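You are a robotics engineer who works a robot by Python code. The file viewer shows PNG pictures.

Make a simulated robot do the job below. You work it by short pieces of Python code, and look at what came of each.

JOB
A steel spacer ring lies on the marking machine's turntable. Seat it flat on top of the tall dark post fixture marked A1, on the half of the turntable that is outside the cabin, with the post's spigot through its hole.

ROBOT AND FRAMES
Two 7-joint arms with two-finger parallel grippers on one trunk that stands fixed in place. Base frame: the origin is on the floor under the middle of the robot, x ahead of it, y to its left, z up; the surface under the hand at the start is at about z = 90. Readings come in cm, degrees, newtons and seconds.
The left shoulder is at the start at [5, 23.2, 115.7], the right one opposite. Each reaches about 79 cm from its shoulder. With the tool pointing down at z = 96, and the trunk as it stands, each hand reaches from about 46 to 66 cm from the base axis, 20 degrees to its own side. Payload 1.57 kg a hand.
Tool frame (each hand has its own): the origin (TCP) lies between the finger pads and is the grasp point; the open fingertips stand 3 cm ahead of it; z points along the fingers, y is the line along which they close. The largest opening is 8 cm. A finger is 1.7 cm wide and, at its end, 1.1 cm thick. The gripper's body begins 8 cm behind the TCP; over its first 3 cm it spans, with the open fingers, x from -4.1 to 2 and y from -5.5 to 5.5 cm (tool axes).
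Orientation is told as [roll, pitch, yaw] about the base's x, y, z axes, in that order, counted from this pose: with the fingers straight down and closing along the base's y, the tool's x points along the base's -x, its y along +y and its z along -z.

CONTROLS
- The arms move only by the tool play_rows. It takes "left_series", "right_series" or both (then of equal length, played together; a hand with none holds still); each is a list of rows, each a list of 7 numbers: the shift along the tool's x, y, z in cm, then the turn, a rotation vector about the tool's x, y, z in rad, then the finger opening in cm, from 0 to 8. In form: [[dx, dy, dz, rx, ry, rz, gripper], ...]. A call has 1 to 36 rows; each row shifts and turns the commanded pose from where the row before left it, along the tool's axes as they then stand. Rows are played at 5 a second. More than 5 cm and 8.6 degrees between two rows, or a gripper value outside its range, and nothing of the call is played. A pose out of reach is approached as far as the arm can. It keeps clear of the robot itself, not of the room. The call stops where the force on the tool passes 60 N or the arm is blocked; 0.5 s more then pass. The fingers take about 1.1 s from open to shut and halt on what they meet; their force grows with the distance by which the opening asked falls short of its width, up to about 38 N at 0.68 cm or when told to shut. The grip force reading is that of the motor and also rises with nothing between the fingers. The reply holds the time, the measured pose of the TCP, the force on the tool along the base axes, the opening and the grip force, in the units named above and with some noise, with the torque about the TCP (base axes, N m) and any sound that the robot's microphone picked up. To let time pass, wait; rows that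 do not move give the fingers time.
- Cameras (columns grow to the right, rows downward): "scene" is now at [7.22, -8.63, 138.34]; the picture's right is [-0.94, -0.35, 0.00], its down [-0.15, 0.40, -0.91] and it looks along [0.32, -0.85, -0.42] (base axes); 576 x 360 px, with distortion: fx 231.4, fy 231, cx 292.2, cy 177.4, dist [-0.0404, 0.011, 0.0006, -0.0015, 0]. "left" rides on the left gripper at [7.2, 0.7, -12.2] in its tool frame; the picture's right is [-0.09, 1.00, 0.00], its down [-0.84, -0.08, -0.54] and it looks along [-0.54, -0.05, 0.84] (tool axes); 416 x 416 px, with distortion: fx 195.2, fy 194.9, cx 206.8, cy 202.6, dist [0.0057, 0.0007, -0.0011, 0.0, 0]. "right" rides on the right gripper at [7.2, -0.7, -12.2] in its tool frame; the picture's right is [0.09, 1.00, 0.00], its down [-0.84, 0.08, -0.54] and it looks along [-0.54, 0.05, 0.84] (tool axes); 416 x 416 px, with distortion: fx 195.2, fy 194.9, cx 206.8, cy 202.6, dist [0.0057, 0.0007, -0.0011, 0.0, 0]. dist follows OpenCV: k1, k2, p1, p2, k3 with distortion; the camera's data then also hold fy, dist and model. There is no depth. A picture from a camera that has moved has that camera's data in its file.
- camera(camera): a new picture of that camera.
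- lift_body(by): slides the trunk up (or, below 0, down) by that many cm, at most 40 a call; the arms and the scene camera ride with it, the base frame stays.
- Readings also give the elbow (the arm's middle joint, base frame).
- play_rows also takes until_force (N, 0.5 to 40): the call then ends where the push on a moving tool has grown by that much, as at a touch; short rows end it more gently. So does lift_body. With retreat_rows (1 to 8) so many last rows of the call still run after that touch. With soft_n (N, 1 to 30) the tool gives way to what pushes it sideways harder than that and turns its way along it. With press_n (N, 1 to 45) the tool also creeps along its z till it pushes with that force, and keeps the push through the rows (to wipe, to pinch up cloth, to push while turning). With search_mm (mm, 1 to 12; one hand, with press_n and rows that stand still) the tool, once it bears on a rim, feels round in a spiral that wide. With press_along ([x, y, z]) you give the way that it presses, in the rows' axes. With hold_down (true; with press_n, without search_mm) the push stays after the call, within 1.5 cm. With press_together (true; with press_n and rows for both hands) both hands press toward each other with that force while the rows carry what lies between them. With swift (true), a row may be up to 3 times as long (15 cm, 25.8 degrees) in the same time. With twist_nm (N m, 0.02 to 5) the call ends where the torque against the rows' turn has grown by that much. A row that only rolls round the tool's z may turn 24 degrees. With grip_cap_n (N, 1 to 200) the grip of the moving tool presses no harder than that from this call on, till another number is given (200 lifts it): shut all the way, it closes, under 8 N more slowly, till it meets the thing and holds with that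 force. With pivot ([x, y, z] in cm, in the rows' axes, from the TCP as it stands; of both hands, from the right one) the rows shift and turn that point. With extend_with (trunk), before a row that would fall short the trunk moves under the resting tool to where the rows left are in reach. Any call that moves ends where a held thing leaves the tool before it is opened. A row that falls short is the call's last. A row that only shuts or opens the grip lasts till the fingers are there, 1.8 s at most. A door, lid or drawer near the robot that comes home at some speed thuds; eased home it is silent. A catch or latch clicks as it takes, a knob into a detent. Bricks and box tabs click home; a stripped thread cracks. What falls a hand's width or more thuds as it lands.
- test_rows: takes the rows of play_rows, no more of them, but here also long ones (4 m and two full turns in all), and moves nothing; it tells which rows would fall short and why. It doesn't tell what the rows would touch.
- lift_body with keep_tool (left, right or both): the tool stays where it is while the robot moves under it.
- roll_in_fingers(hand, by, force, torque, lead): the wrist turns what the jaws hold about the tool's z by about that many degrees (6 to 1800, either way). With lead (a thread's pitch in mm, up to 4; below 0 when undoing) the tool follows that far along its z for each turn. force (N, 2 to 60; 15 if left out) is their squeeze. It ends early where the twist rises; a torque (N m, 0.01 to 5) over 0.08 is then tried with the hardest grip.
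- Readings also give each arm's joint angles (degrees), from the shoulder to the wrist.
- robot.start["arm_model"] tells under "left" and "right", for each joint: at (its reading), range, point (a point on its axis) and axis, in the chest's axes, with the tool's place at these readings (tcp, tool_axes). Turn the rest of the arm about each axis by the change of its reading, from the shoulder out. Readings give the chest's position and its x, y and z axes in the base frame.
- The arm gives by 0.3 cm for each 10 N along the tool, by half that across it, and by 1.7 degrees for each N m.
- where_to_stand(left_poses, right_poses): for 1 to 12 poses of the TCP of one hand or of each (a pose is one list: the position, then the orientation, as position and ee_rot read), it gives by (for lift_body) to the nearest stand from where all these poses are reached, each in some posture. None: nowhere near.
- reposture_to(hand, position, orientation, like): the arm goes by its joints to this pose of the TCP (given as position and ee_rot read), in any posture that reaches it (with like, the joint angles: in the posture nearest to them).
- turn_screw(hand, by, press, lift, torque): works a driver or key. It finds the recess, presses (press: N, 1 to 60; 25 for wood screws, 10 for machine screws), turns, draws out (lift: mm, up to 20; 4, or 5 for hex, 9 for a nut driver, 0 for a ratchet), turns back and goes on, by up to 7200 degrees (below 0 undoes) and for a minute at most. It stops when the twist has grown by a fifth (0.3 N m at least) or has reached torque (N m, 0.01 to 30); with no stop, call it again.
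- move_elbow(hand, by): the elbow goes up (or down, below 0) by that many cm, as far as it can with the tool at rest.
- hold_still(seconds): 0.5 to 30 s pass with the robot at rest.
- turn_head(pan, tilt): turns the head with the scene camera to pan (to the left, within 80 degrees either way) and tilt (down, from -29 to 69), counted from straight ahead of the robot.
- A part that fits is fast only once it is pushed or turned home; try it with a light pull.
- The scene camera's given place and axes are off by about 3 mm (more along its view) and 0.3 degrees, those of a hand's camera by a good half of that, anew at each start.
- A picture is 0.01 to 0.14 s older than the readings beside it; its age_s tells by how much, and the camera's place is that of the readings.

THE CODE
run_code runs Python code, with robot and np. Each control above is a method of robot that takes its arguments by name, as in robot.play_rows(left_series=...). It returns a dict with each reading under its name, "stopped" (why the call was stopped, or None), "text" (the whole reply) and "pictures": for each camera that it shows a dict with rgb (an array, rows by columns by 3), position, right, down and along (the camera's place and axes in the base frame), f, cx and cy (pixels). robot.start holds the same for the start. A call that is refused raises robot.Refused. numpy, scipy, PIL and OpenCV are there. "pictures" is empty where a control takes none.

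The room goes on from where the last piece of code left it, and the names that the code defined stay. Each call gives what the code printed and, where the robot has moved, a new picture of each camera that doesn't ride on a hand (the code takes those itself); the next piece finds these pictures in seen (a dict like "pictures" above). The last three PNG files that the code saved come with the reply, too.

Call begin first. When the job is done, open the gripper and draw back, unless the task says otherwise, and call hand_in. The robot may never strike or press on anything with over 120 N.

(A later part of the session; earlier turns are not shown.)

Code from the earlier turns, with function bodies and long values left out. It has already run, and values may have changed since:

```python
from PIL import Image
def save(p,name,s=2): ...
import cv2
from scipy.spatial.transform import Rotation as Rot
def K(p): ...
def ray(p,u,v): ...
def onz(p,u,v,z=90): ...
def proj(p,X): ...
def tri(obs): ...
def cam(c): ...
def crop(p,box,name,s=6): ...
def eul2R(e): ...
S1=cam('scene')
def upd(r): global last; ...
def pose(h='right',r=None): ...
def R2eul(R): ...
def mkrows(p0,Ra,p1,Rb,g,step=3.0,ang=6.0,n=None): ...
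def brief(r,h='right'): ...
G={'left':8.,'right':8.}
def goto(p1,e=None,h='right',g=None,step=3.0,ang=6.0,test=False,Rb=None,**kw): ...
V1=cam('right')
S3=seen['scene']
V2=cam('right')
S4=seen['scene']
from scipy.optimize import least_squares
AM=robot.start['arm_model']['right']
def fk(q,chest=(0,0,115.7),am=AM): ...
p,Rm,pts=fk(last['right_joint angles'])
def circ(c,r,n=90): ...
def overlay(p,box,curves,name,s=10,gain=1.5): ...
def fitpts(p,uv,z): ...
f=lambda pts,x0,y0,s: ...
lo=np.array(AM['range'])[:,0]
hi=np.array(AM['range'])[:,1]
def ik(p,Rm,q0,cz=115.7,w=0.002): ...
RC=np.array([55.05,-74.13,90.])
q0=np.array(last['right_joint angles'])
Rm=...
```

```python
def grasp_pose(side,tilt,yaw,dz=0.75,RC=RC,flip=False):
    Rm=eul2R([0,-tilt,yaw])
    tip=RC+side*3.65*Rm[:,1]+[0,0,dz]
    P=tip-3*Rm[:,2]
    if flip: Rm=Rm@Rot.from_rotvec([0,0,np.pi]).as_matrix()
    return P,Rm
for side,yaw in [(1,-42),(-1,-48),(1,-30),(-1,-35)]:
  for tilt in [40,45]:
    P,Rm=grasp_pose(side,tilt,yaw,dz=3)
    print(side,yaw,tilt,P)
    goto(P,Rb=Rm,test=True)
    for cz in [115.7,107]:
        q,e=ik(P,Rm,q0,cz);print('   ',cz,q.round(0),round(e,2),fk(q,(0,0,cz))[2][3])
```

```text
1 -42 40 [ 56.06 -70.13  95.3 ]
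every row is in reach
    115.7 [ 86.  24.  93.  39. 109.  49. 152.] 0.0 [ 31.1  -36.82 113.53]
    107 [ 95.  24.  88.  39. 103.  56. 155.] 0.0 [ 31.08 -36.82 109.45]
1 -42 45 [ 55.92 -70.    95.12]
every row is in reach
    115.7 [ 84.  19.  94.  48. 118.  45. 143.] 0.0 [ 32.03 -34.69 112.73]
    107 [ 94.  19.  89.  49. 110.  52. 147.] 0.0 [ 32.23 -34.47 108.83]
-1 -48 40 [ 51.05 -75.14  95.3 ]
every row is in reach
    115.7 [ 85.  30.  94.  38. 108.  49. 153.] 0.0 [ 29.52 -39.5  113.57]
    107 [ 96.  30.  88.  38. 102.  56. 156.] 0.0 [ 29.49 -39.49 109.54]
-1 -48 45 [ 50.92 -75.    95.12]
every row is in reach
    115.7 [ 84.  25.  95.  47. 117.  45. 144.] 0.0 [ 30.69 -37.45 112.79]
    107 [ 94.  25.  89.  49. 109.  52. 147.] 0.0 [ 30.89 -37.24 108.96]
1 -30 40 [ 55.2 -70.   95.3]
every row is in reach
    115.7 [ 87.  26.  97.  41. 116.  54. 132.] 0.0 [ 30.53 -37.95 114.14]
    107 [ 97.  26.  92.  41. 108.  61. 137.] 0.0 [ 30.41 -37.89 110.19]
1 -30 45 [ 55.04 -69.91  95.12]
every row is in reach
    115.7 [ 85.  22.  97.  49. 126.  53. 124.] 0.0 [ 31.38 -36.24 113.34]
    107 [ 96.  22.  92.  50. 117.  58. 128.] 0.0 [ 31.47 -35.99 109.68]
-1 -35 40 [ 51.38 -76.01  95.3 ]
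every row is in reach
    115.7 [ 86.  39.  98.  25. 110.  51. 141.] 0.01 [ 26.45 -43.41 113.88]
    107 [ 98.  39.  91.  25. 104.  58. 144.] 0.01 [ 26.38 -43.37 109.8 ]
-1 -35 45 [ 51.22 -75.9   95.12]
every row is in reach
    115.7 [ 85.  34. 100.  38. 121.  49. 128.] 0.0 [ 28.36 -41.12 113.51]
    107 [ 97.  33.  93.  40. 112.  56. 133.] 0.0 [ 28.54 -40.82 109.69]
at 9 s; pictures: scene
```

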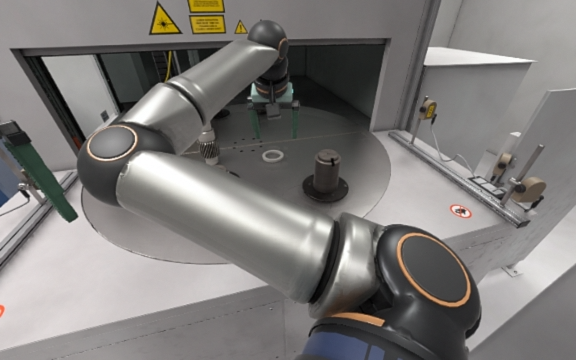

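```python
P,Rm=grasp_pose(1,42,-36,dz=10)
P=P-4*np.array([np.cos(np.radians(-36)),np.sin(np.radians(-36)),0])
goto(P,Rb=Rm,g=3.6,step=2,ang=4)
V3=cam('right');save(V3,'v3.png')
overlay(V3,(130,90,270,230),[circ([55.05,-74.13,91],4.23),circ([55.05,-74.13,91],3.06)],'c1.png',s=7)
```

```text
t 11.7 stop None pos [52.35, -67.71, 102.21] rot [0.3, -41.9, -36.2] F [-0.5, 0.1, -0.2] T [-0.01, 0.03, -0.01] gap 3.64 0.1 q [93.8, 13.4, 90.2, 64.8, 117.2, 60.8, 129.9] elb [33.35, -31.95, 117.52] chest [-0.07, 0.01, 115.61]
   >> right joints allow a turn about the tool's z of: [40.0, -330.0]
at 12 s; pictures: scene, v3.png, c1.png
```

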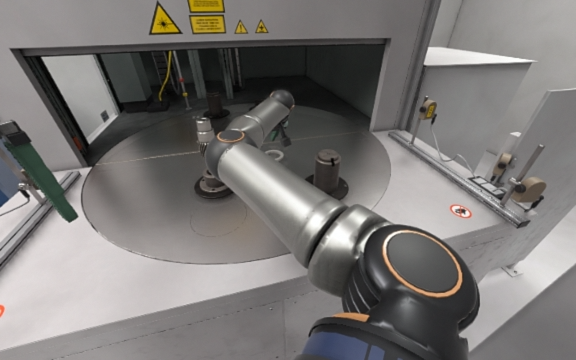

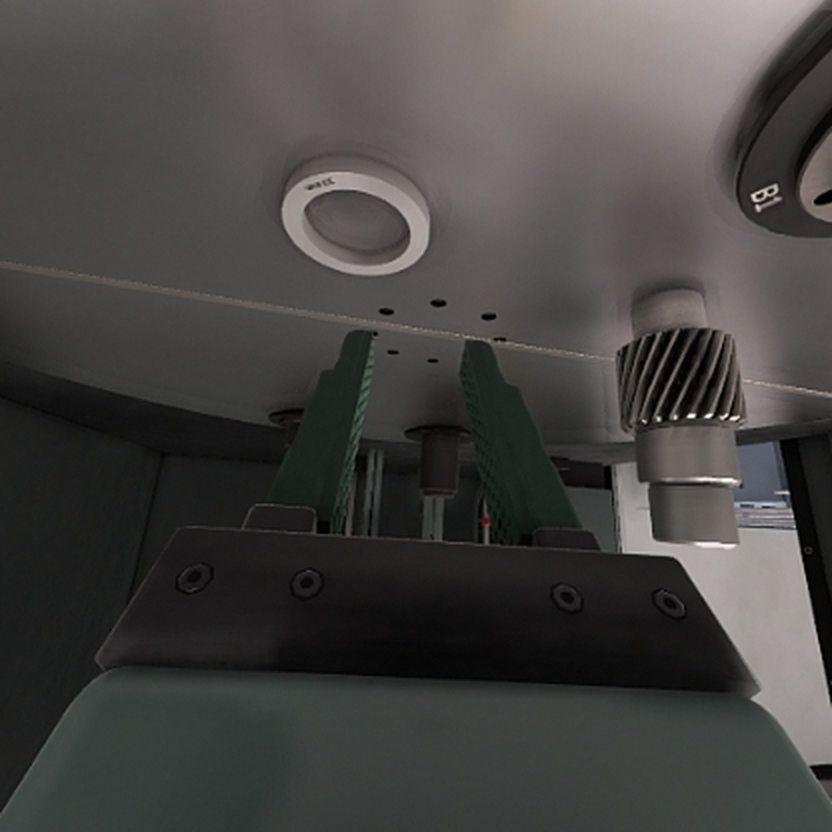

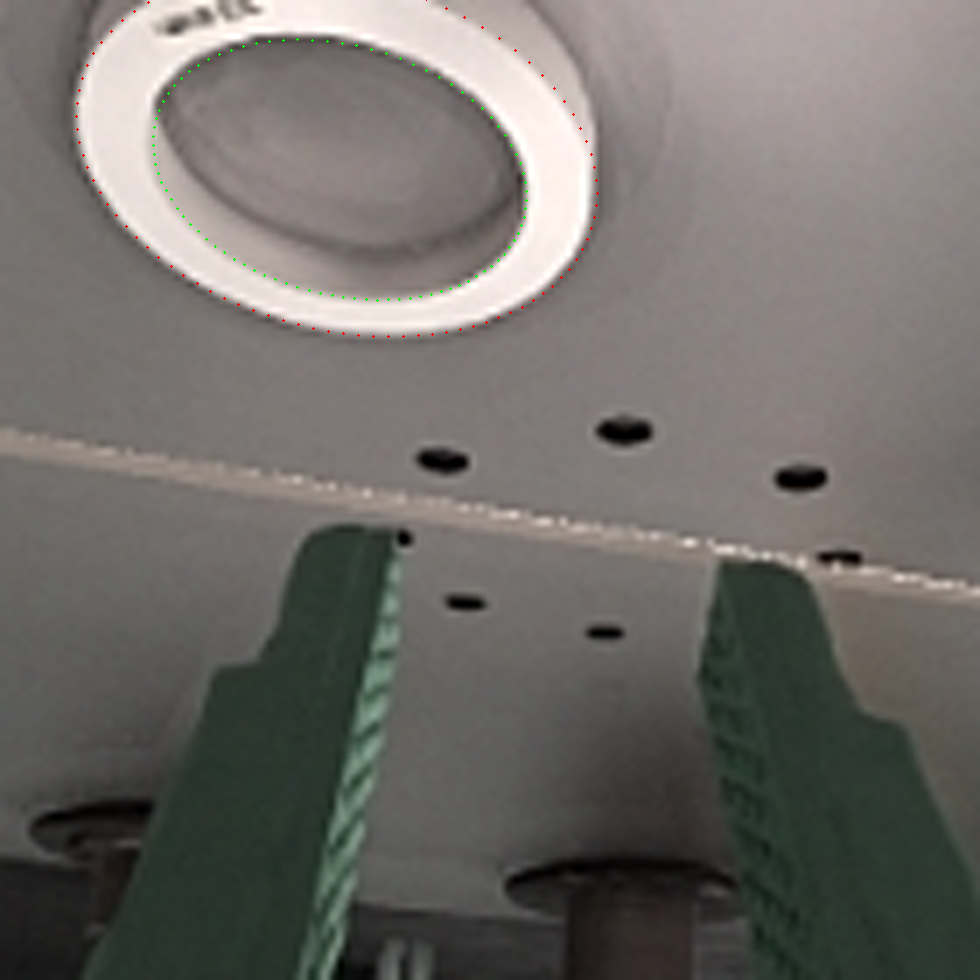

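```python
from scipy.ndimage import map_coordinates,gaussian_filter
def edgepts(p,c,r,angs,sign=0,w=2.0):
    g=p['rgb'].astype(float).mean(2)
    out=[]
    for a in angs:
        X=np.array([c[0]+r*np.cos(a),c[1]+r*np.sin(a),c[2]])
        T=X+0.05*np.array([-np.sin(a),np.cos(a),0]);O=X+0.05*np.array([np.cos(a),np.sin(a),0])
        u,t,o=proj(p,[X,T,O]);t=t-u;t/=np.linalg.norm(t);n=np.array([t[1],-t[0]])
        if n@(o-u)<0:n=-n
        s=np.arange(-w-.5,w+.51,0.1)
        prof=np.mean([map_coordinates(g,[(u[1]+k*t[1]+s*n[1]),(u[0]+k*t[0]+s*n[0])],order=3) for k in(-1,0,1)],0)
        d=prof[10:]-prof[:-10];ss=s[5:-5]
        d=np.abs(d) if sign==0 else d*sign
        i=np.argmax(d)
        if 0<i<len(d)-1 and d[i]>4: out.append(u+ss[i]*n)
    return np.array(out)
def cres(p,uv,c,r):
    P=np.array([onz(p,u,v,c[2]) for u,v in uv]);return np.hypot(P[:,0]-c[0],P[:,1]-c[1])-r
A=np.radians(np.arange(0,360,8))
obs=[]
for p in (V1,V2,V3):
    obs.append((p,edgepts(p,[55.05,-74.13,91],4.2,A,-1),edgepts(p,[55.05,-74.13,91],3.06,A,1)))
s=least_squares(lambda x:np.concatenate([np.r_[cres(p,a,x[:3],x[3]),cres(p,b,x[:3],x[4])] for p,a,b in obs]),[55,-74,91,4.2,3.05],loss='soft_l1',f_scale=0.03)
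print(s.x,np.median(np.abs(s.fun)))
ring=s.x
# table holes
print(tri([(V3,130+443/7-.5,90+460/7-.5),(V2,190+503/12-.5,155+550/12-.5),(V1,130+667/7-.5,60+1012/7-.5)]))
print(tri([(V3,130+625/7-.5,90+430/7-.5),(V2,190+659/12-.5,155+477/12-.5),(V1,130+752/7-.5,60+990/7-.5)]))
def tips(gap,r=None):
    p,Rm=pose('right',r);out=[]
    for sg in(1,-1):
        for x in np.linspace(-.85,.85,5):
            out+= [p+Rm@[x,sg*gap/2,3]]
        out+=[p+Rm@[.85,sg*(gap/2+k),3] for k in (.3,.6,.9,1.1)]
        out+=[p+Rm@[.85,sg*gap/2,z] for z in (2,1,0,-1,-2)]
    return np.array(out)
overlay(V3,(130,70,270,210),[circ(ring[:3],ring[3]),circ(ring[:3],ring[4]),circ([*ring[:2],ring[2]-1.2],ring[3]),circ([*ring[:2],ring[2]-1.2],ring[4]),tips(3.64)],'c1.png',s=8)
```

```text
[ 55.13 -74.26  90.87   4.21   3.12] 0.029155215505198395
(array([ 64.87, -79.38,  89.85]), [array([-0.1 ,  0.12]), array([ 0.05, -0.11]), array([0.02, 0.03])])
(array([ 65.72, -74.71,  89.82]), [array([-0.03,  0.26]), array([ 0.04, -0.08]), array([-0.02, -0.06])])
at 12 s; pictures: c1.png
```

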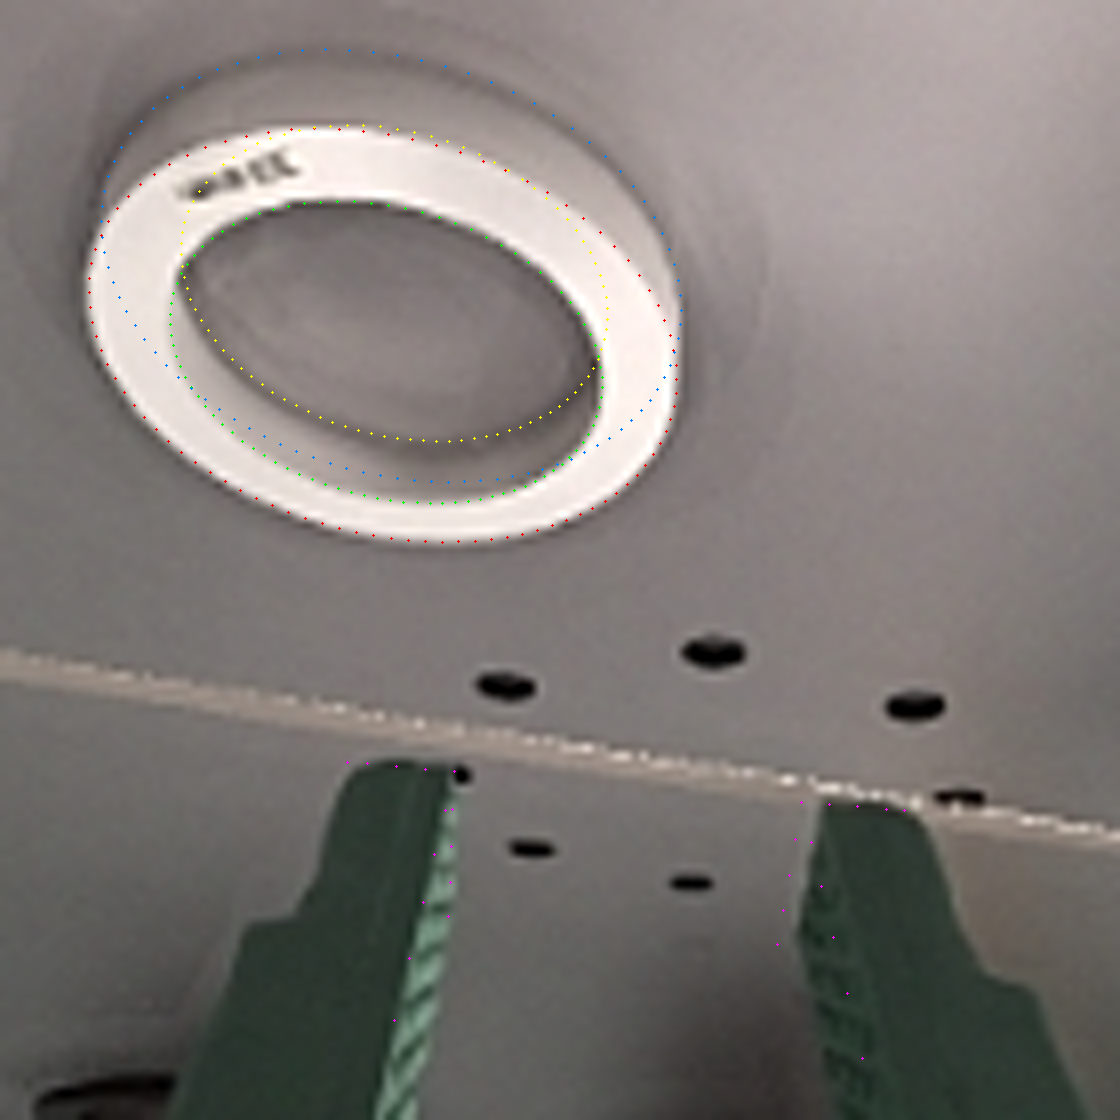

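```python
RC=np.array([55.12,-74.24,89.87])
fw=np.array([np.cos(np.radians(-36)),np.sin(np.radians(-36)),0])
P,Rm=grasp_pose(1,42,-36,dz=2.3,RC=RC); P=P+0.55*fw
Pg,Rg=P.copy(),Rm.copy()
goto(P-[0,0,1.8],Rb=Rm,test=True)
goto(P+[0,0,3],Rb=Rm,g=3.4,step=1.5,ang=4)
goto(P,Rb=Rm,g=3.4,step=1,ang=4,until_force=6)
print(P)
V4=cam('right');save(V4,'v4.png')
overlay(V4,(110,100,270,230),[circ(ring[:3],ring[3]),circ(ring[:3],ring[4]),tips(3.4)],'c1.png',s=7)
```

```text
every row is in reach
t 13.1 stop None pos [56.05, -70.32, 97.32] rot [0.0, -42.3, -36.1] F [-0.4, 0.2, 0.0] T [-0.02, 0.03, 0.02] gap 3.4 0.1 q [87.2, 23.8, 92.2, 41.8, 115.7, 51.9, 141.1] elb [31.31, -37.14, 114.16] chest [-0.06, -0.02, 115.61]
   >> right joints allow a turn about the tool's z of: [30.0, -330.0]
t 14.7 stop None pos [55.97, -70.37, 94.55] rot [-0.2, -41.9, -35.8] F [0.0, -0.6, -0.3] T [0.03, 0.01, -0.01] gap 3.4 0.0 q [84.1, 24.9, 94.1, 39.3, 116.7, 49.2, 141.3] elb [30.67, -37.35, 112.68] chest [-0.07, 0.01, 115.61]
   >> right joints allow a turn about the tool's z of: [30.0, -330.0]
[ 56.09 -70.43  94.4 ]
at 15 s; pictures: scene, v4.png, c1.png
```

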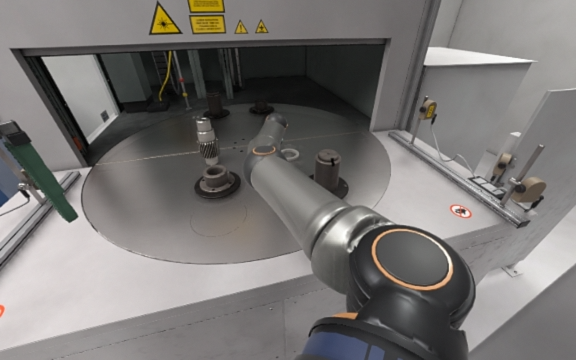

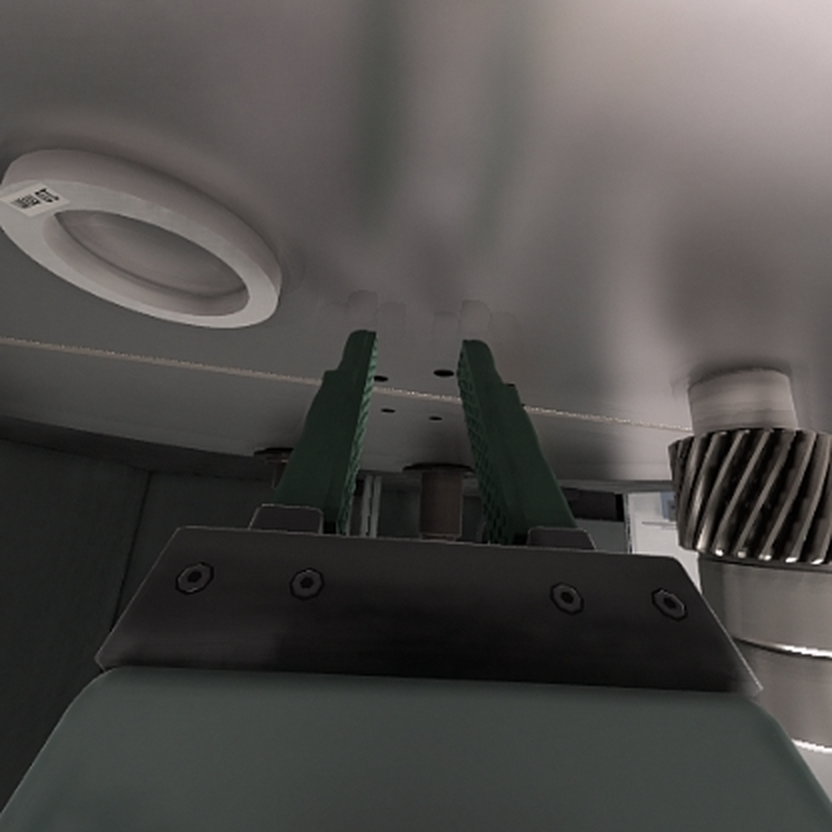

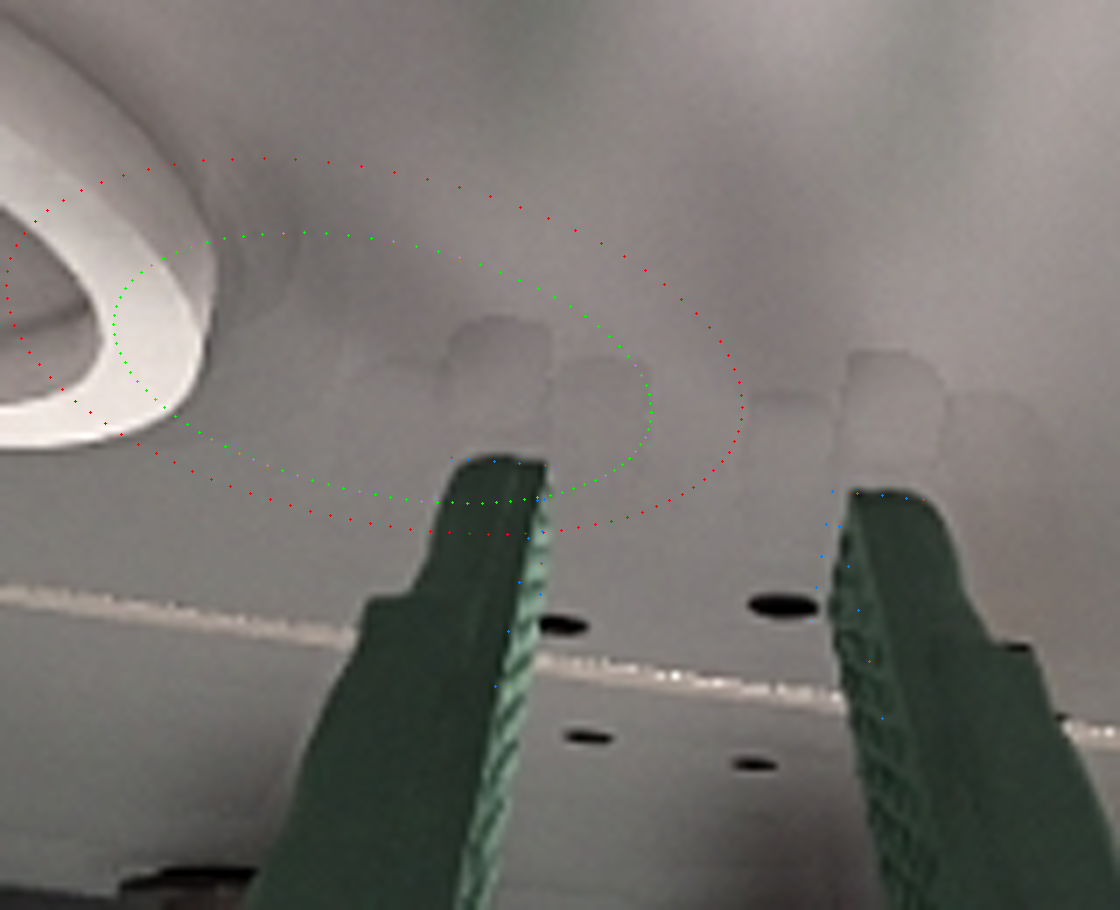

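```python
print('holes expected',proj(V4,[[64.87,-79.38,89.85],[65.72,-74.71,89.82]]),'seen',(110+563/7-.5,100+626/7-.5),(110+783/7-.5,100+606/7-.5))
S5=seen['scene']
print('ring new',fitpts(V4,f([(279,300),(230,328),(100,298),(3,232),(100,181),(200,219)],0,0,2),90.87))
print('ring new in',fitpts(V4,f([(250,297),(210,316),(100,279),(46,228),(100,210),(200,246)],0,0,2),90.87))
upd(robot.hold_still(seconds=2));brief(last)
V5=cam('right');S6=cam('scene')
print('diff',np.abs(V5['rgb'].astype(float)-V4['rgb'])[60:180,0:150].mean())
save(V5,'v5.png')
a=np.hstack([S4['rgb'][100:220,180:380],S6['rgb'][100:220,180:380]])
Image.fromarray(a).resize((1600,480),Image.BICUBIC).save('c2.png')
```

```text
holes expected [[188.37 188.58]
 [220.79 185.98]] seen (189.92857142857144, 188.92857142857144) (221.35714285714286, 186.07142857142856)
ring new (array([ 50.11, -78.26,   4.35]), np.float64(0.07856268861493909))
ring new in (array([ 50.2 , -78.12,   3.06]), np.float64(0.1727347697334558))
t 16.7 stop None pos [55.97, -70.38, 94.56] rot [-0.2, -41.9, -35.8] F [0.0, -0.4, 0.0] T [-0.03, 0.0, 0.01] gap 3.4 0.0 q [84.1, 24.9, 94.1, 39.3, 116.7, 49.2, 141.3] elb [30.67, -37.35, 112.68] chest [-0.07, -0.0, 115.61]
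diff 1.5716851851851852
at 17 s; pictures: scene, v5.png, c2.png
```

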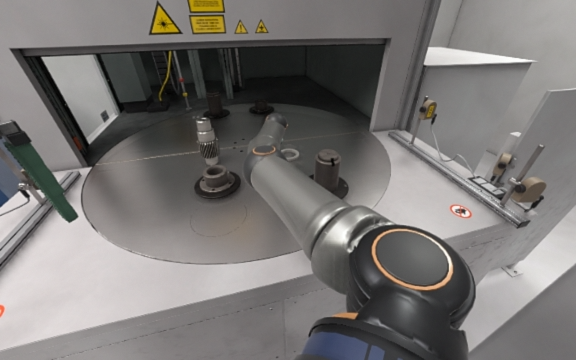

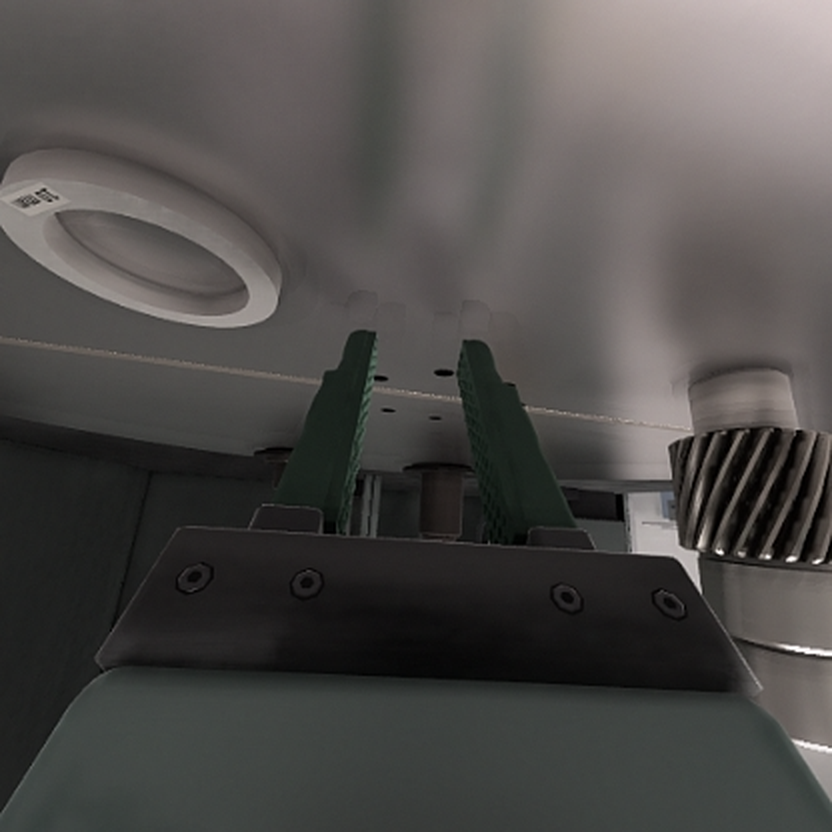

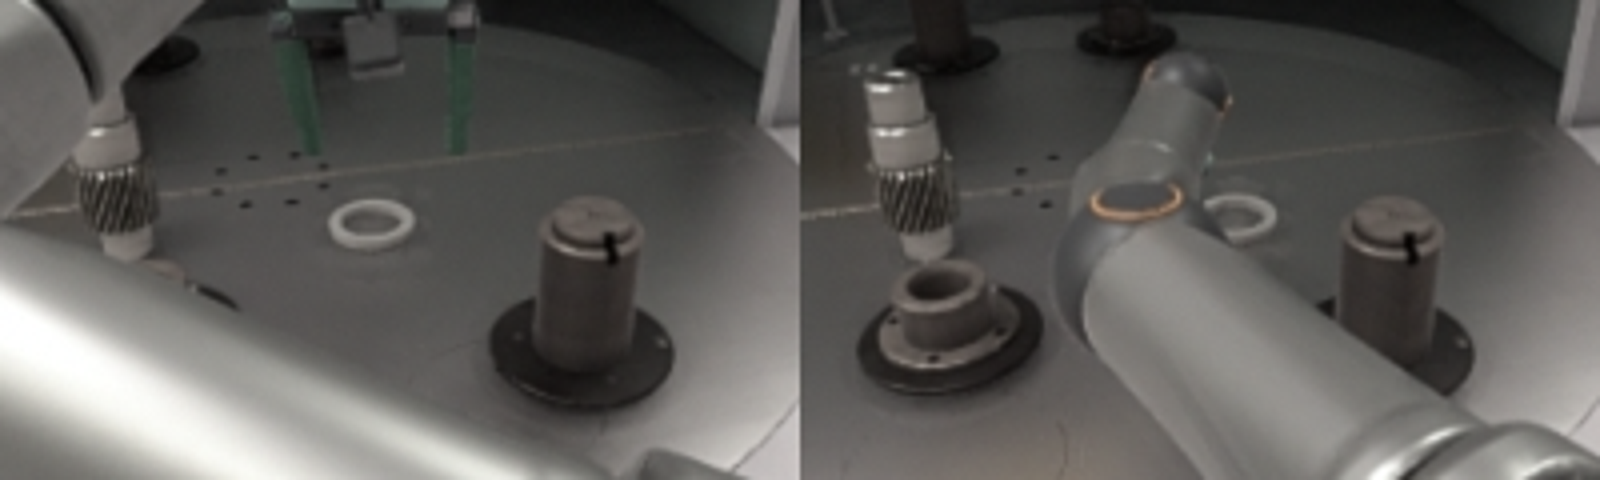

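```python
p,_=pose()
goto(p+[-1,1,4],step=1.5)
RC=np.array([50.2,-78.2,89.87]);YAW=-44
fw=np.array([np.cos(np.radians(YAW)),np.sin(np.radians(YAW)),0])
P,Rm=grasp_pose(1,42,YAW,dz=6,RC=RC); P=P-1*fw
goto(P,Rb=Rm,test=True)
goto(P,Rb=Rm,step=1.5,ang=3)
V6=cam('right')
def fitring(p,c,ro=4.21,ri=3.11,angs=A,w=3):
    c=np.array(c,float)
    for it in range(3):
        a=edgepts(p,c,ro,angs,-1,w);b=edgepts(p,c,ri,angs,1,w)
        s=least_squares(lambda x:np.r_[cres(p,a,[x[0],x[1],c[2]],x[2]),cres(p,b,[x[0],x[1],c[2]],x[3])],[c[0],c[1],ro,ri],loss='soft_l1',f_scale=0.02)
        c[:2]=s.x[:2];w=2
    return c,s.x[2:],np.median(np.abs(s.fun))
c,rr,e=fitring(V6,[50.2,-78.2,90.87]);print(c,rr,e)
overlay(V6,(110,80,270,210),[circ(c,4.21),circ(c,3.11),tips(3.4)],'c1.png',s=7)
```

```text
t 17.7 stop None pos [54.98, -69.45, 98.61] rot [-0.2, -41.9, -35.8] F [0.0, 0.3, 0.6] T [0.04, -0.02, 0.01] gap 3.4 0.1 q [89.3, 20.2, 92.4, 49.5, 116.0, 54.2, 137.0] elb [31.79, -35.18, 115.35] chest [-0.07, -0.02, 115.61]
   >> right joints allow a turn about the tool's z of: [30.0, -330.0]
every row is in reach
t 18.9 stop None pos [50.82, -73.58, 98.02] rot [-0.2, -41.9, -43.9] F [-0.2, 0.3, -0.5] T [0.02, -0.02, 0.01] gap 3.4 0.1 q [88.5, 23.8, 92.6, 50.6, 114.9, 52.6, 140.5] elb [30.88, -36.78, 114.8] chest [-0.06, 0.01, 115.61]
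   >> right joints allow a turn about the tool's z of: [30.0, -330.0]
[ 50.33 -78.38  90.87] [4.24 3.17] 0.010475767855123053
at 19 s; pictures: scene, c1.png
```

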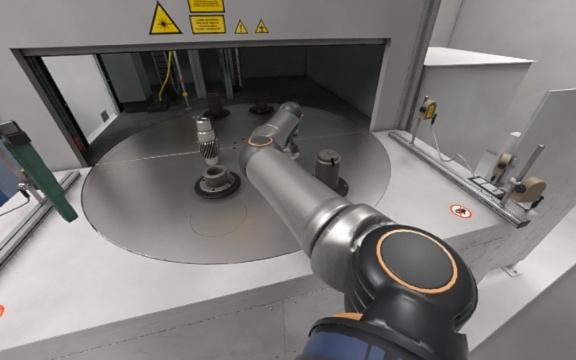

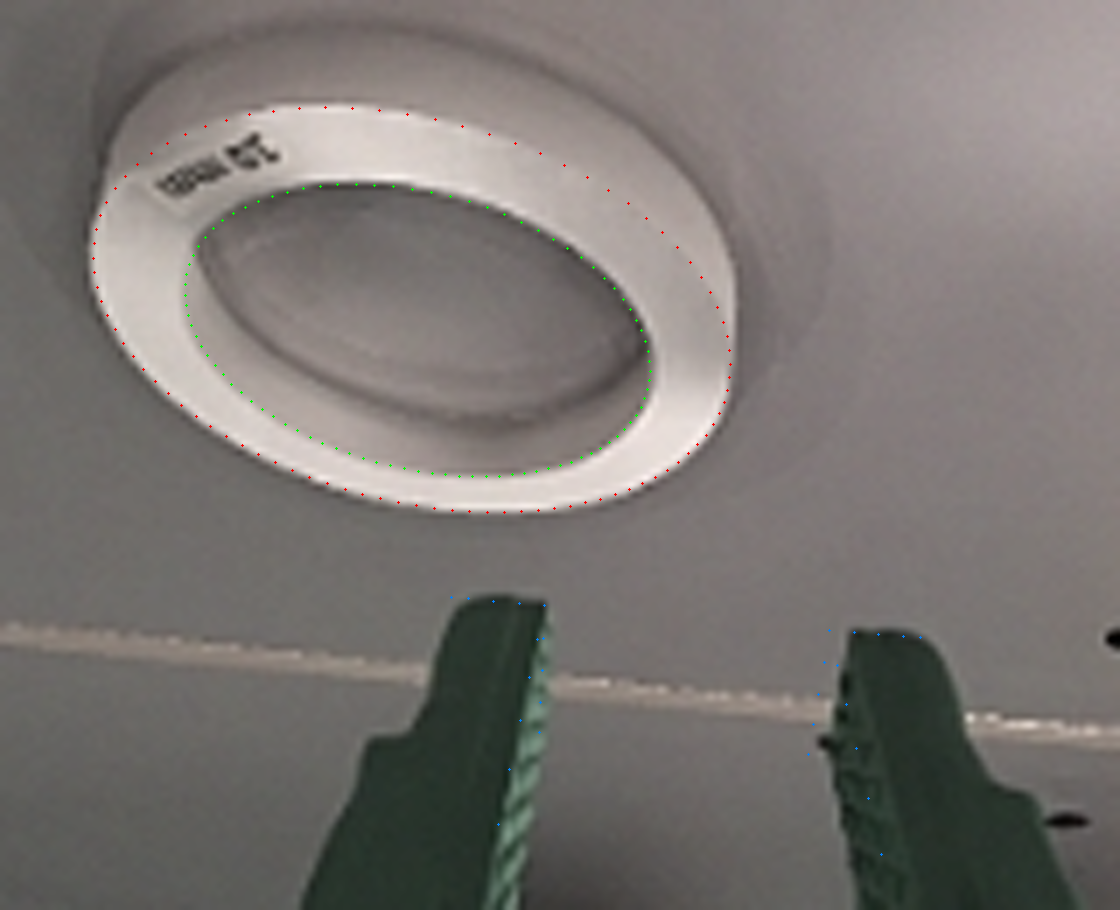

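```python
RC=np.array([50.25,-78.3,89.95])
P,Rm=grasp_pose(1,42,YAW,dz=2.2,RC=RC); P=P+0.5*fw
Pg,Rg=P.copy(),Rm.copy()
goto(P-[0,0,1.8],Rb=Rm,test=True)
goto(P,Rb=Rm,step=1,ang=3,until_force=6);print(P)
V7=cam('right')
c,rr,e=fitring(V7,[50.25,-78.3,90.95]);print(c,rr,e)
overlay(V7,(110,100,270,230),[circ(c,4.21),circ(c,3.11),tips(3.4)],'c1.png',s=7)
```

```text
every row is in reach
t 20.9 stop None pos [51.71, -74.66, 94.41] rot [-0.2, -41.9, -43.9] F [-0.4, 0.6, -0.7] T [0.02, -0.05, 0.01] gap 3.4 0.1 q [83.8, 28.3, 94.8, 41.0, 114.9, 48.0, 144.6] elb [29.61, -38.96, 112.81] chest [-0.07, -0.0, 115.61]
   >> right joints allow a turn about the tool's z of: [30.0, -330.0]
[ 51.7  -74.63  94.38]
[ 50.19 -78.33  90.95] [4.23 3.15] 0.006609680039066035
at 21 s; pictures: scene, c1.png
```

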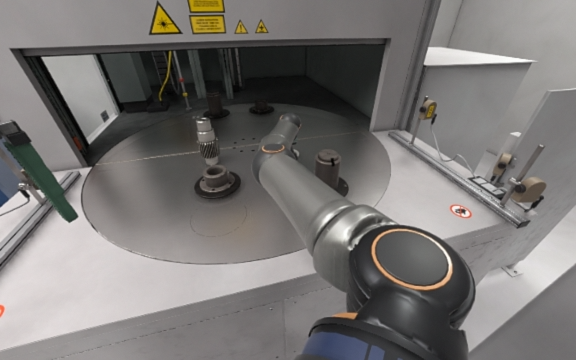

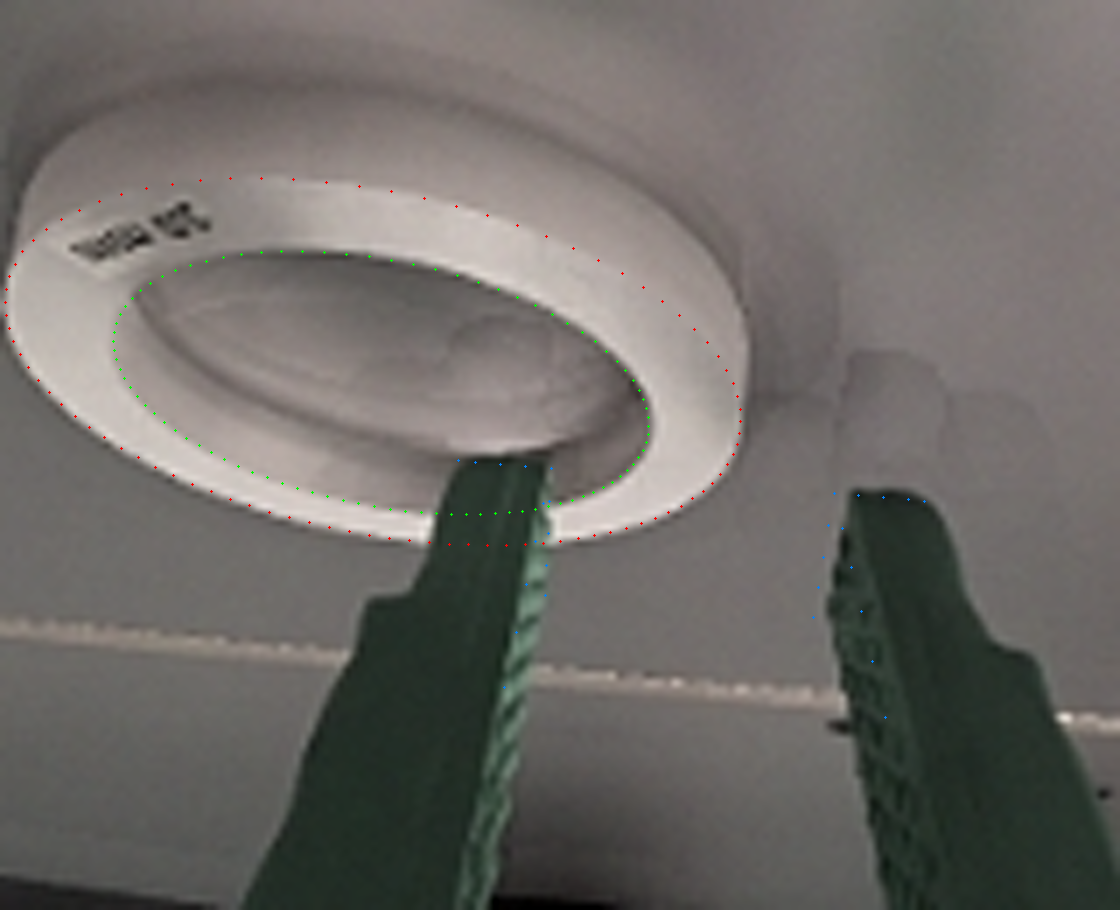

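```python
def shift(d,h='right',g=None,step=0.5,extra=0,**kw):
    p0,Ra=pose(h)
    if g is None:g=G[h]
    G[h]=g
    rows=mkrows(p0,Ra,p0+np.array(d,float),Ra,g,step)+[[0,0,0,0,0,0,g]]*extra
    r=upd(robot.play_rows(**{h+'_series':rows},**kw));brief(r,h);return r
shift([0,0,-1.1],step=0.3,until_force=4)
shift([0,0,-1.0],step=0.08,until_force=3)
V8=cam('right');crop(V8,(110,100,270,230),'c1.png',7)
```

```text
t 22.1 stop None pos [51.59, -74.6, 93.33] rot [-0.2, -41.9, -43.8] F [0.3, 0.2, 0.2] T [-0.01, 0.03, 0.02] gap 3.4 0.0 q [82.5, 28.6, 95.6, 40.2, 115.5, 46.9, 144.5] elb [29.6, -39.01, 112.29] chest [-0.07, -0.0, 115.61]
   >> right joints allow a turn about the tool's z of: [30.0, -330.0]
t 24.7 stop stopped in row 10 (right hand): the force on the tool changed by as much as was asked; the commanded pose now lies on the row's line, as far along as the tool got pos [51.58, -74.55, 92.93] rot [-0.2, -41.9, -43.8] F [0.0, 0.1, 1.0] T [-0.02, -0.02, 0.02] gap 3.4 0.1 q [82.0, 28.8, 96.1, 39.7, 115.7, 46.4, 144.5] elb [29.44, -38.93, 112.15] chest [-0.07, -0.0, 115.6]
   >> right joints allow a turn about the tool's z of: [30.0, -330.0]
   >> stopped in row 10 (right hand): the force on the tool changed by as much as was asked; the commanded pose now lies on the row's line, as far along as the tool got
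at 25 s; pictures: scene, c1.png
```

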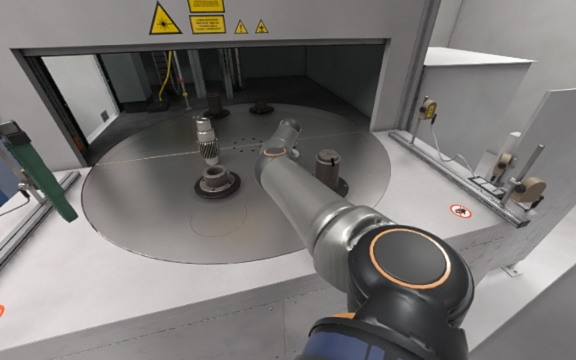

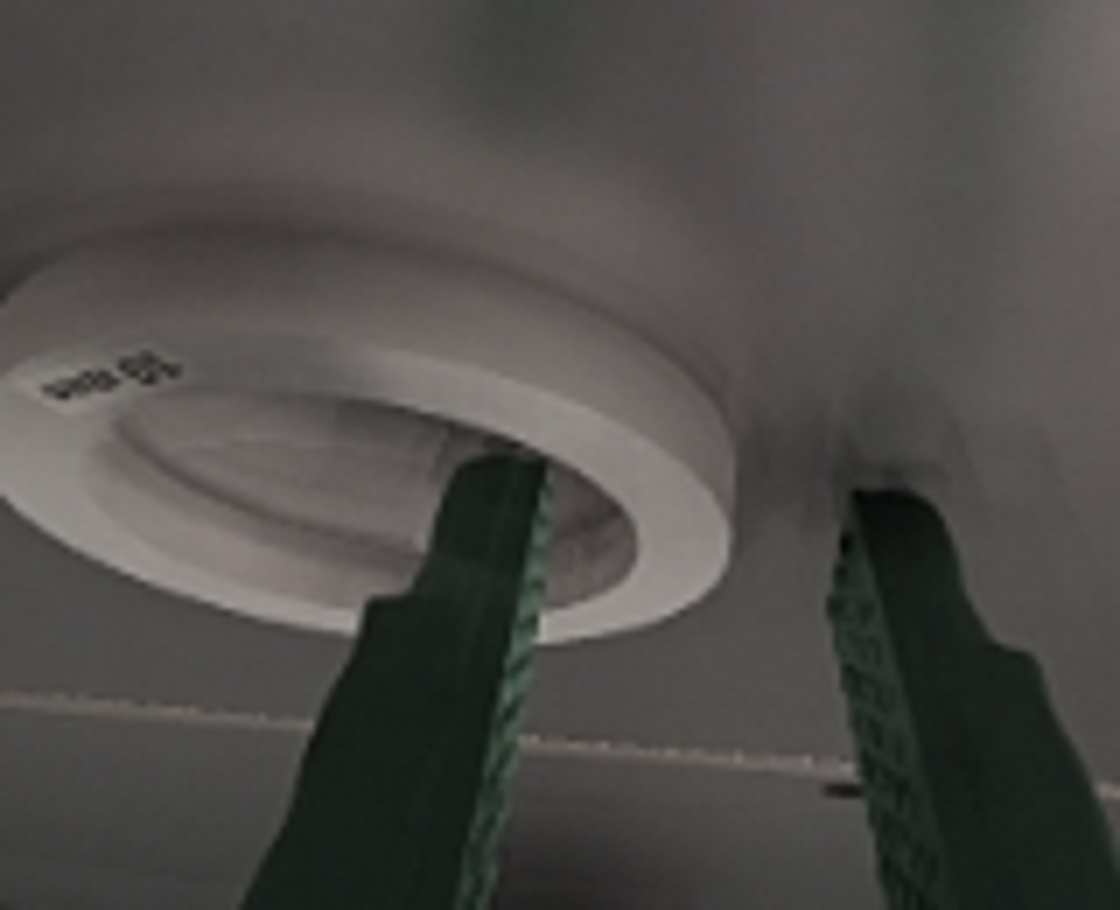

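```python
p,Rm=pose()
shift(np.array([0,0,0.1])-0.08*Rm[:,1])
rows=[[0,0,0,0,0,0,g] for g in (2.6,2.0,1.5,1.0,0.5,0,0,0)]
r=upd(robot.play_rows(right_series=rows));G['right']=0;brief(r)
V9=cam('right');crop(V9,(110,100,270,230),'c1.png',6)
shift([0,0,2.0],step=0.3,extra=4)
V10=cam('right');crop(V10,(110,100,270,230),'c2.png',6)
```

```text
t 25.1 stop None pos [51.49, -74.68, 93.01] rot [-0.2, -41.9, -43.8] F [0.0, 0.6, 1.2] T [0.01, 0.0, 0.01] gap 3.4 0.0 q [82.1, 28.8, 96.0, 40.0, 115.7, 46.6, 144.3] elb [29.76, -39.2, 112.26] chest [-0.07, -0.0, 115.61]
   >> right joints allow a turn about the tool's z of: [30.0, -330.0]
t 27.7 stop None pos [51.5, -74.67, 93.03] rot [0.5, -42.0, -44.2] F [0.2, -0.3, 0.2] T [0.03, -0.06, -0.02] gap 0.97 25.7 q [82.2, 28.8, 96.4, 40.1, 116.2, 46.6, 143.8] elb [29.57, -39.31, 111.83] chest [-0.07, -0.0, 115.61]
   >> right joints allow a turn about the tool's z of: [30.0, -330.0]
t 30.0 stop None pos [51.59, -74.68, 94.79] rot [0.5, -42.0, -44.3] F [-0.5, -0.3, -2.5] T [0.05, -0.07, -0.03] gap 0.96 25.3 q [84.5, 28.6, 95.0, 41.1, 114.8, 48.4, 144.3] elb [29.66, -39.1, 113.0] chest [-0.06, -0.02, 115.61]
   >> right joints allow a turn about the tool's z of: [30.0, -330.0]
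at 30 s; pictures: scene, c1.png, c2.png
```

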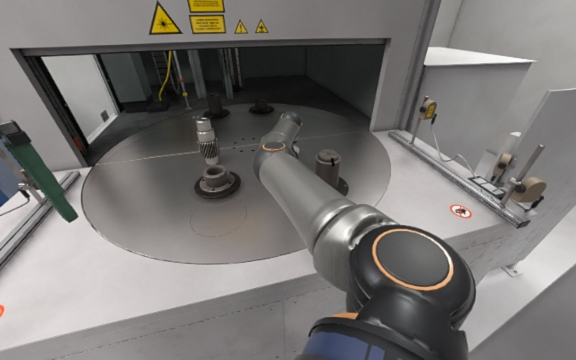

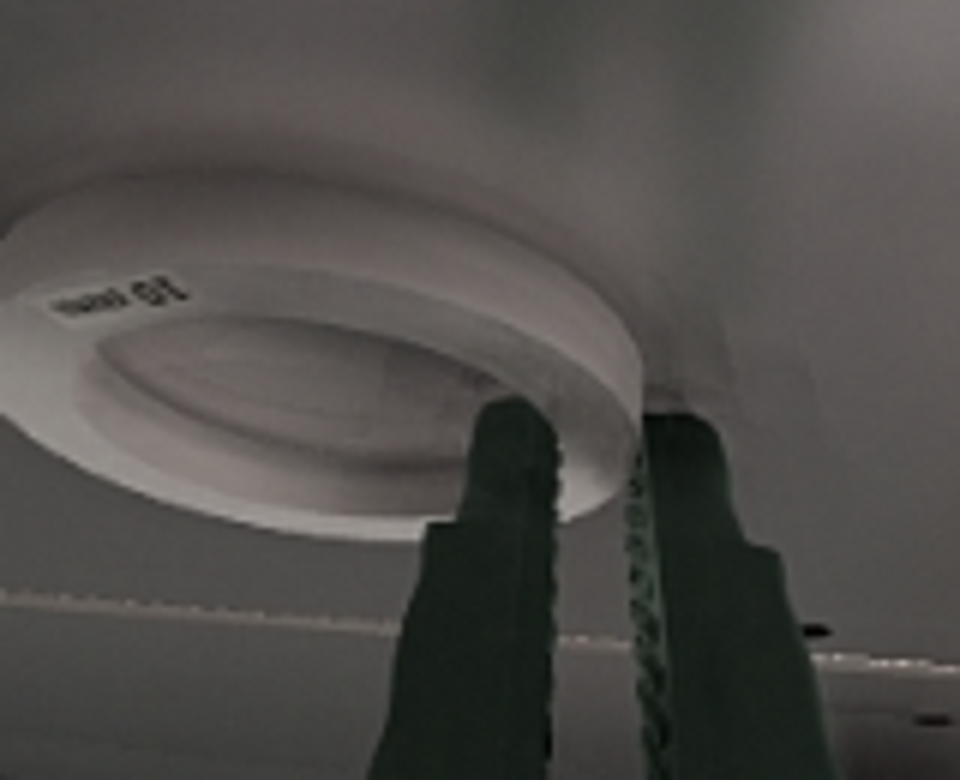

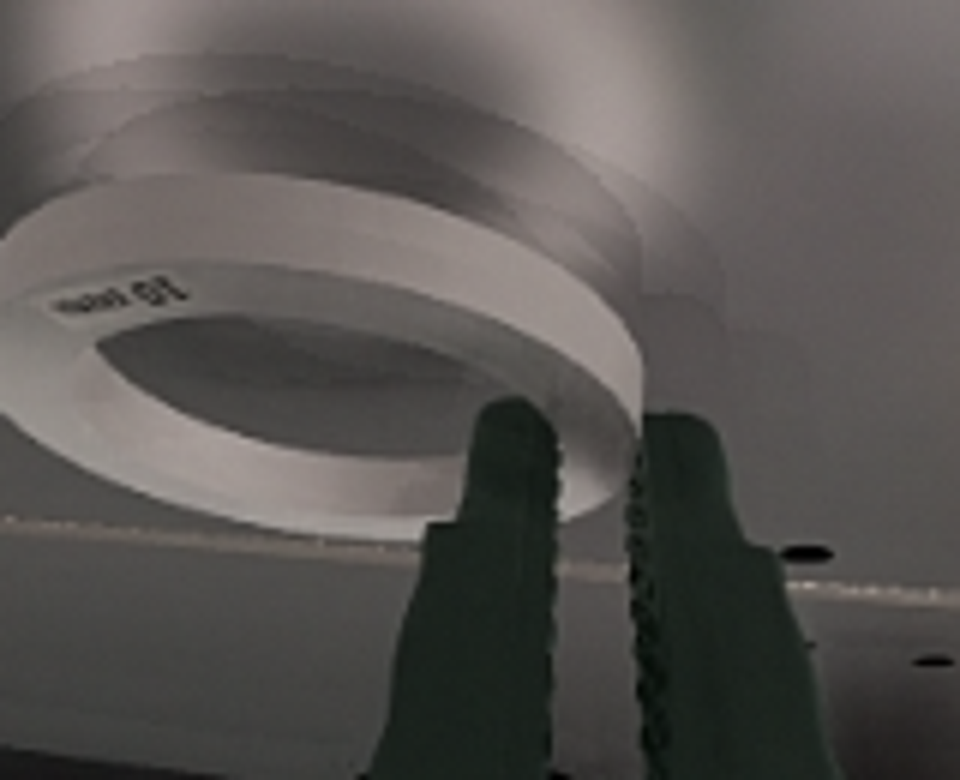

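```python
Rhold=eul2R([0.3,-42,-44.2])
goto([50,-68,96.5],Rb=Rhold,test=True)
goto([44,-51,96.5],Rb=Rhold,test=True)
q=np.array(last['right_joint angles'])
for P in np.linspace([51.5,-74.7,95],[44,-51,93],6):
    q,e=ik(P,Rhold,q);print(P,q.round(0),round(e,2),fk(q)[2][3])
print(robot.where_to_stand(right_poses=[[45,-52,93.5,0,0,-30],[31,-62,107,0,0,-30]])['text'])
```

```text
every row is in reach
every row is in reach
[ 51.5 -74.7  95. ] [ 85.  28.  95.  42. 115.  48. 144.] 0.0 [ 29.84 -38.96 113.19]
[ 50.   -69.96  94.6 ] [ 86.  15.  97.  64. 121.  51. 132.] 0.0 [ 32.85 -32.74 113.53]
[ 48.5  -65.22  94.2 ] [ 86.   5.  97.  81. 126.  54. 125.] 0.0 [ 34.13 -27.51 113.65]
[ 47.   -60.48  93.8 ] [ 87.  -5.  98.  94. 130.  55. 121.] 0.0 [ 34.44 -22.61 113.65]
[ 45.5  -55.74  93.4 ] [ 86. -14.  99. 105. 133.  56. 119.] 0.0 [ 33.95 -17.85 113.59]
[ 44. -51.  93.] [ 97. -21. 111. 114. 134.  48. 109.] 0.0 [ 33.06 -14.39 118.23]
by: 0.0
at 30 s; pictures: scene
```

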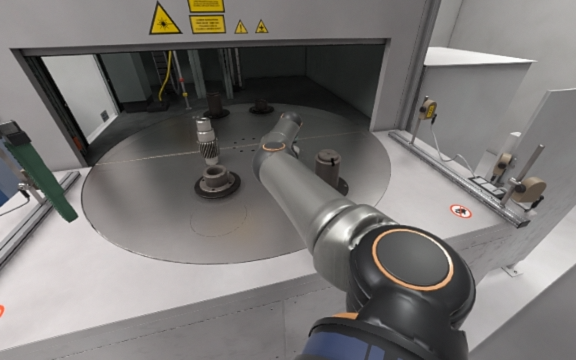

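```python
t=goto([38,14,122],h='left',test=True)
if 'every row' in t['text']: goto([38,14,122],h='left',step=2.5)
goto([50.5,-68,96],Rb=Rhold,step=1.2)
goto([44.5,-53,96],Rb=Rhold,step=1.2)
V11=cam('right');save(V11,'v.png')
```

```text
every row is in reach
t 32.3 stop None pos [38.06, 13.98, 121.92] rot [-0.2, -0.1, -0.1] F [1.8, -0.1, -0.1] T [-0.01, 0.0, 0.0] gap 7.99 0.0 q [132.6, 32.1, -94.1, 90.1, -53.0, 107.6, -117.4] elb [24.06, 37.38, 133.24] chest [-0.05, -0.03, 115.62]
   >> left joints allow a turn about the tool's z of: [60.0, -320.0]
t 33.9 stop None pos [50.39, -68.0, 95.98] rot [0.2, -42.0, -44.1] F [0.3, -0.3, -2.8] T [0.04, -0.03, -0.01] gap 0.96 25.4 q [88.6, 10.8, 96.3, 69.4, 119.3, 52.2, 131.7] elb [33.66, -30.61, 114.65] chest [-0.06, -0.03, 115.62]
   >> right joints allow a turn about the tool's z of: [50.0, -330.0]
t 37.2 stop None pos [44.52, -52.82, 95.82] rot [0.1, -41.8, -43.8] F [1.1, -0.3, -1.6] T [0.04, -0.06, -0.01] gap 0.96 25.6 q [91.0, -20.0, 99.0, 111.7, 128.8, 56.6, 118.3] elb [33.37, -14.9, 115.81] chest [-0.06, -0.02, 115.62]
   >> right joints allow a turn about the tool's z of: [130.0, -340.0]
at 37 s; pictures: scene, v.png
```

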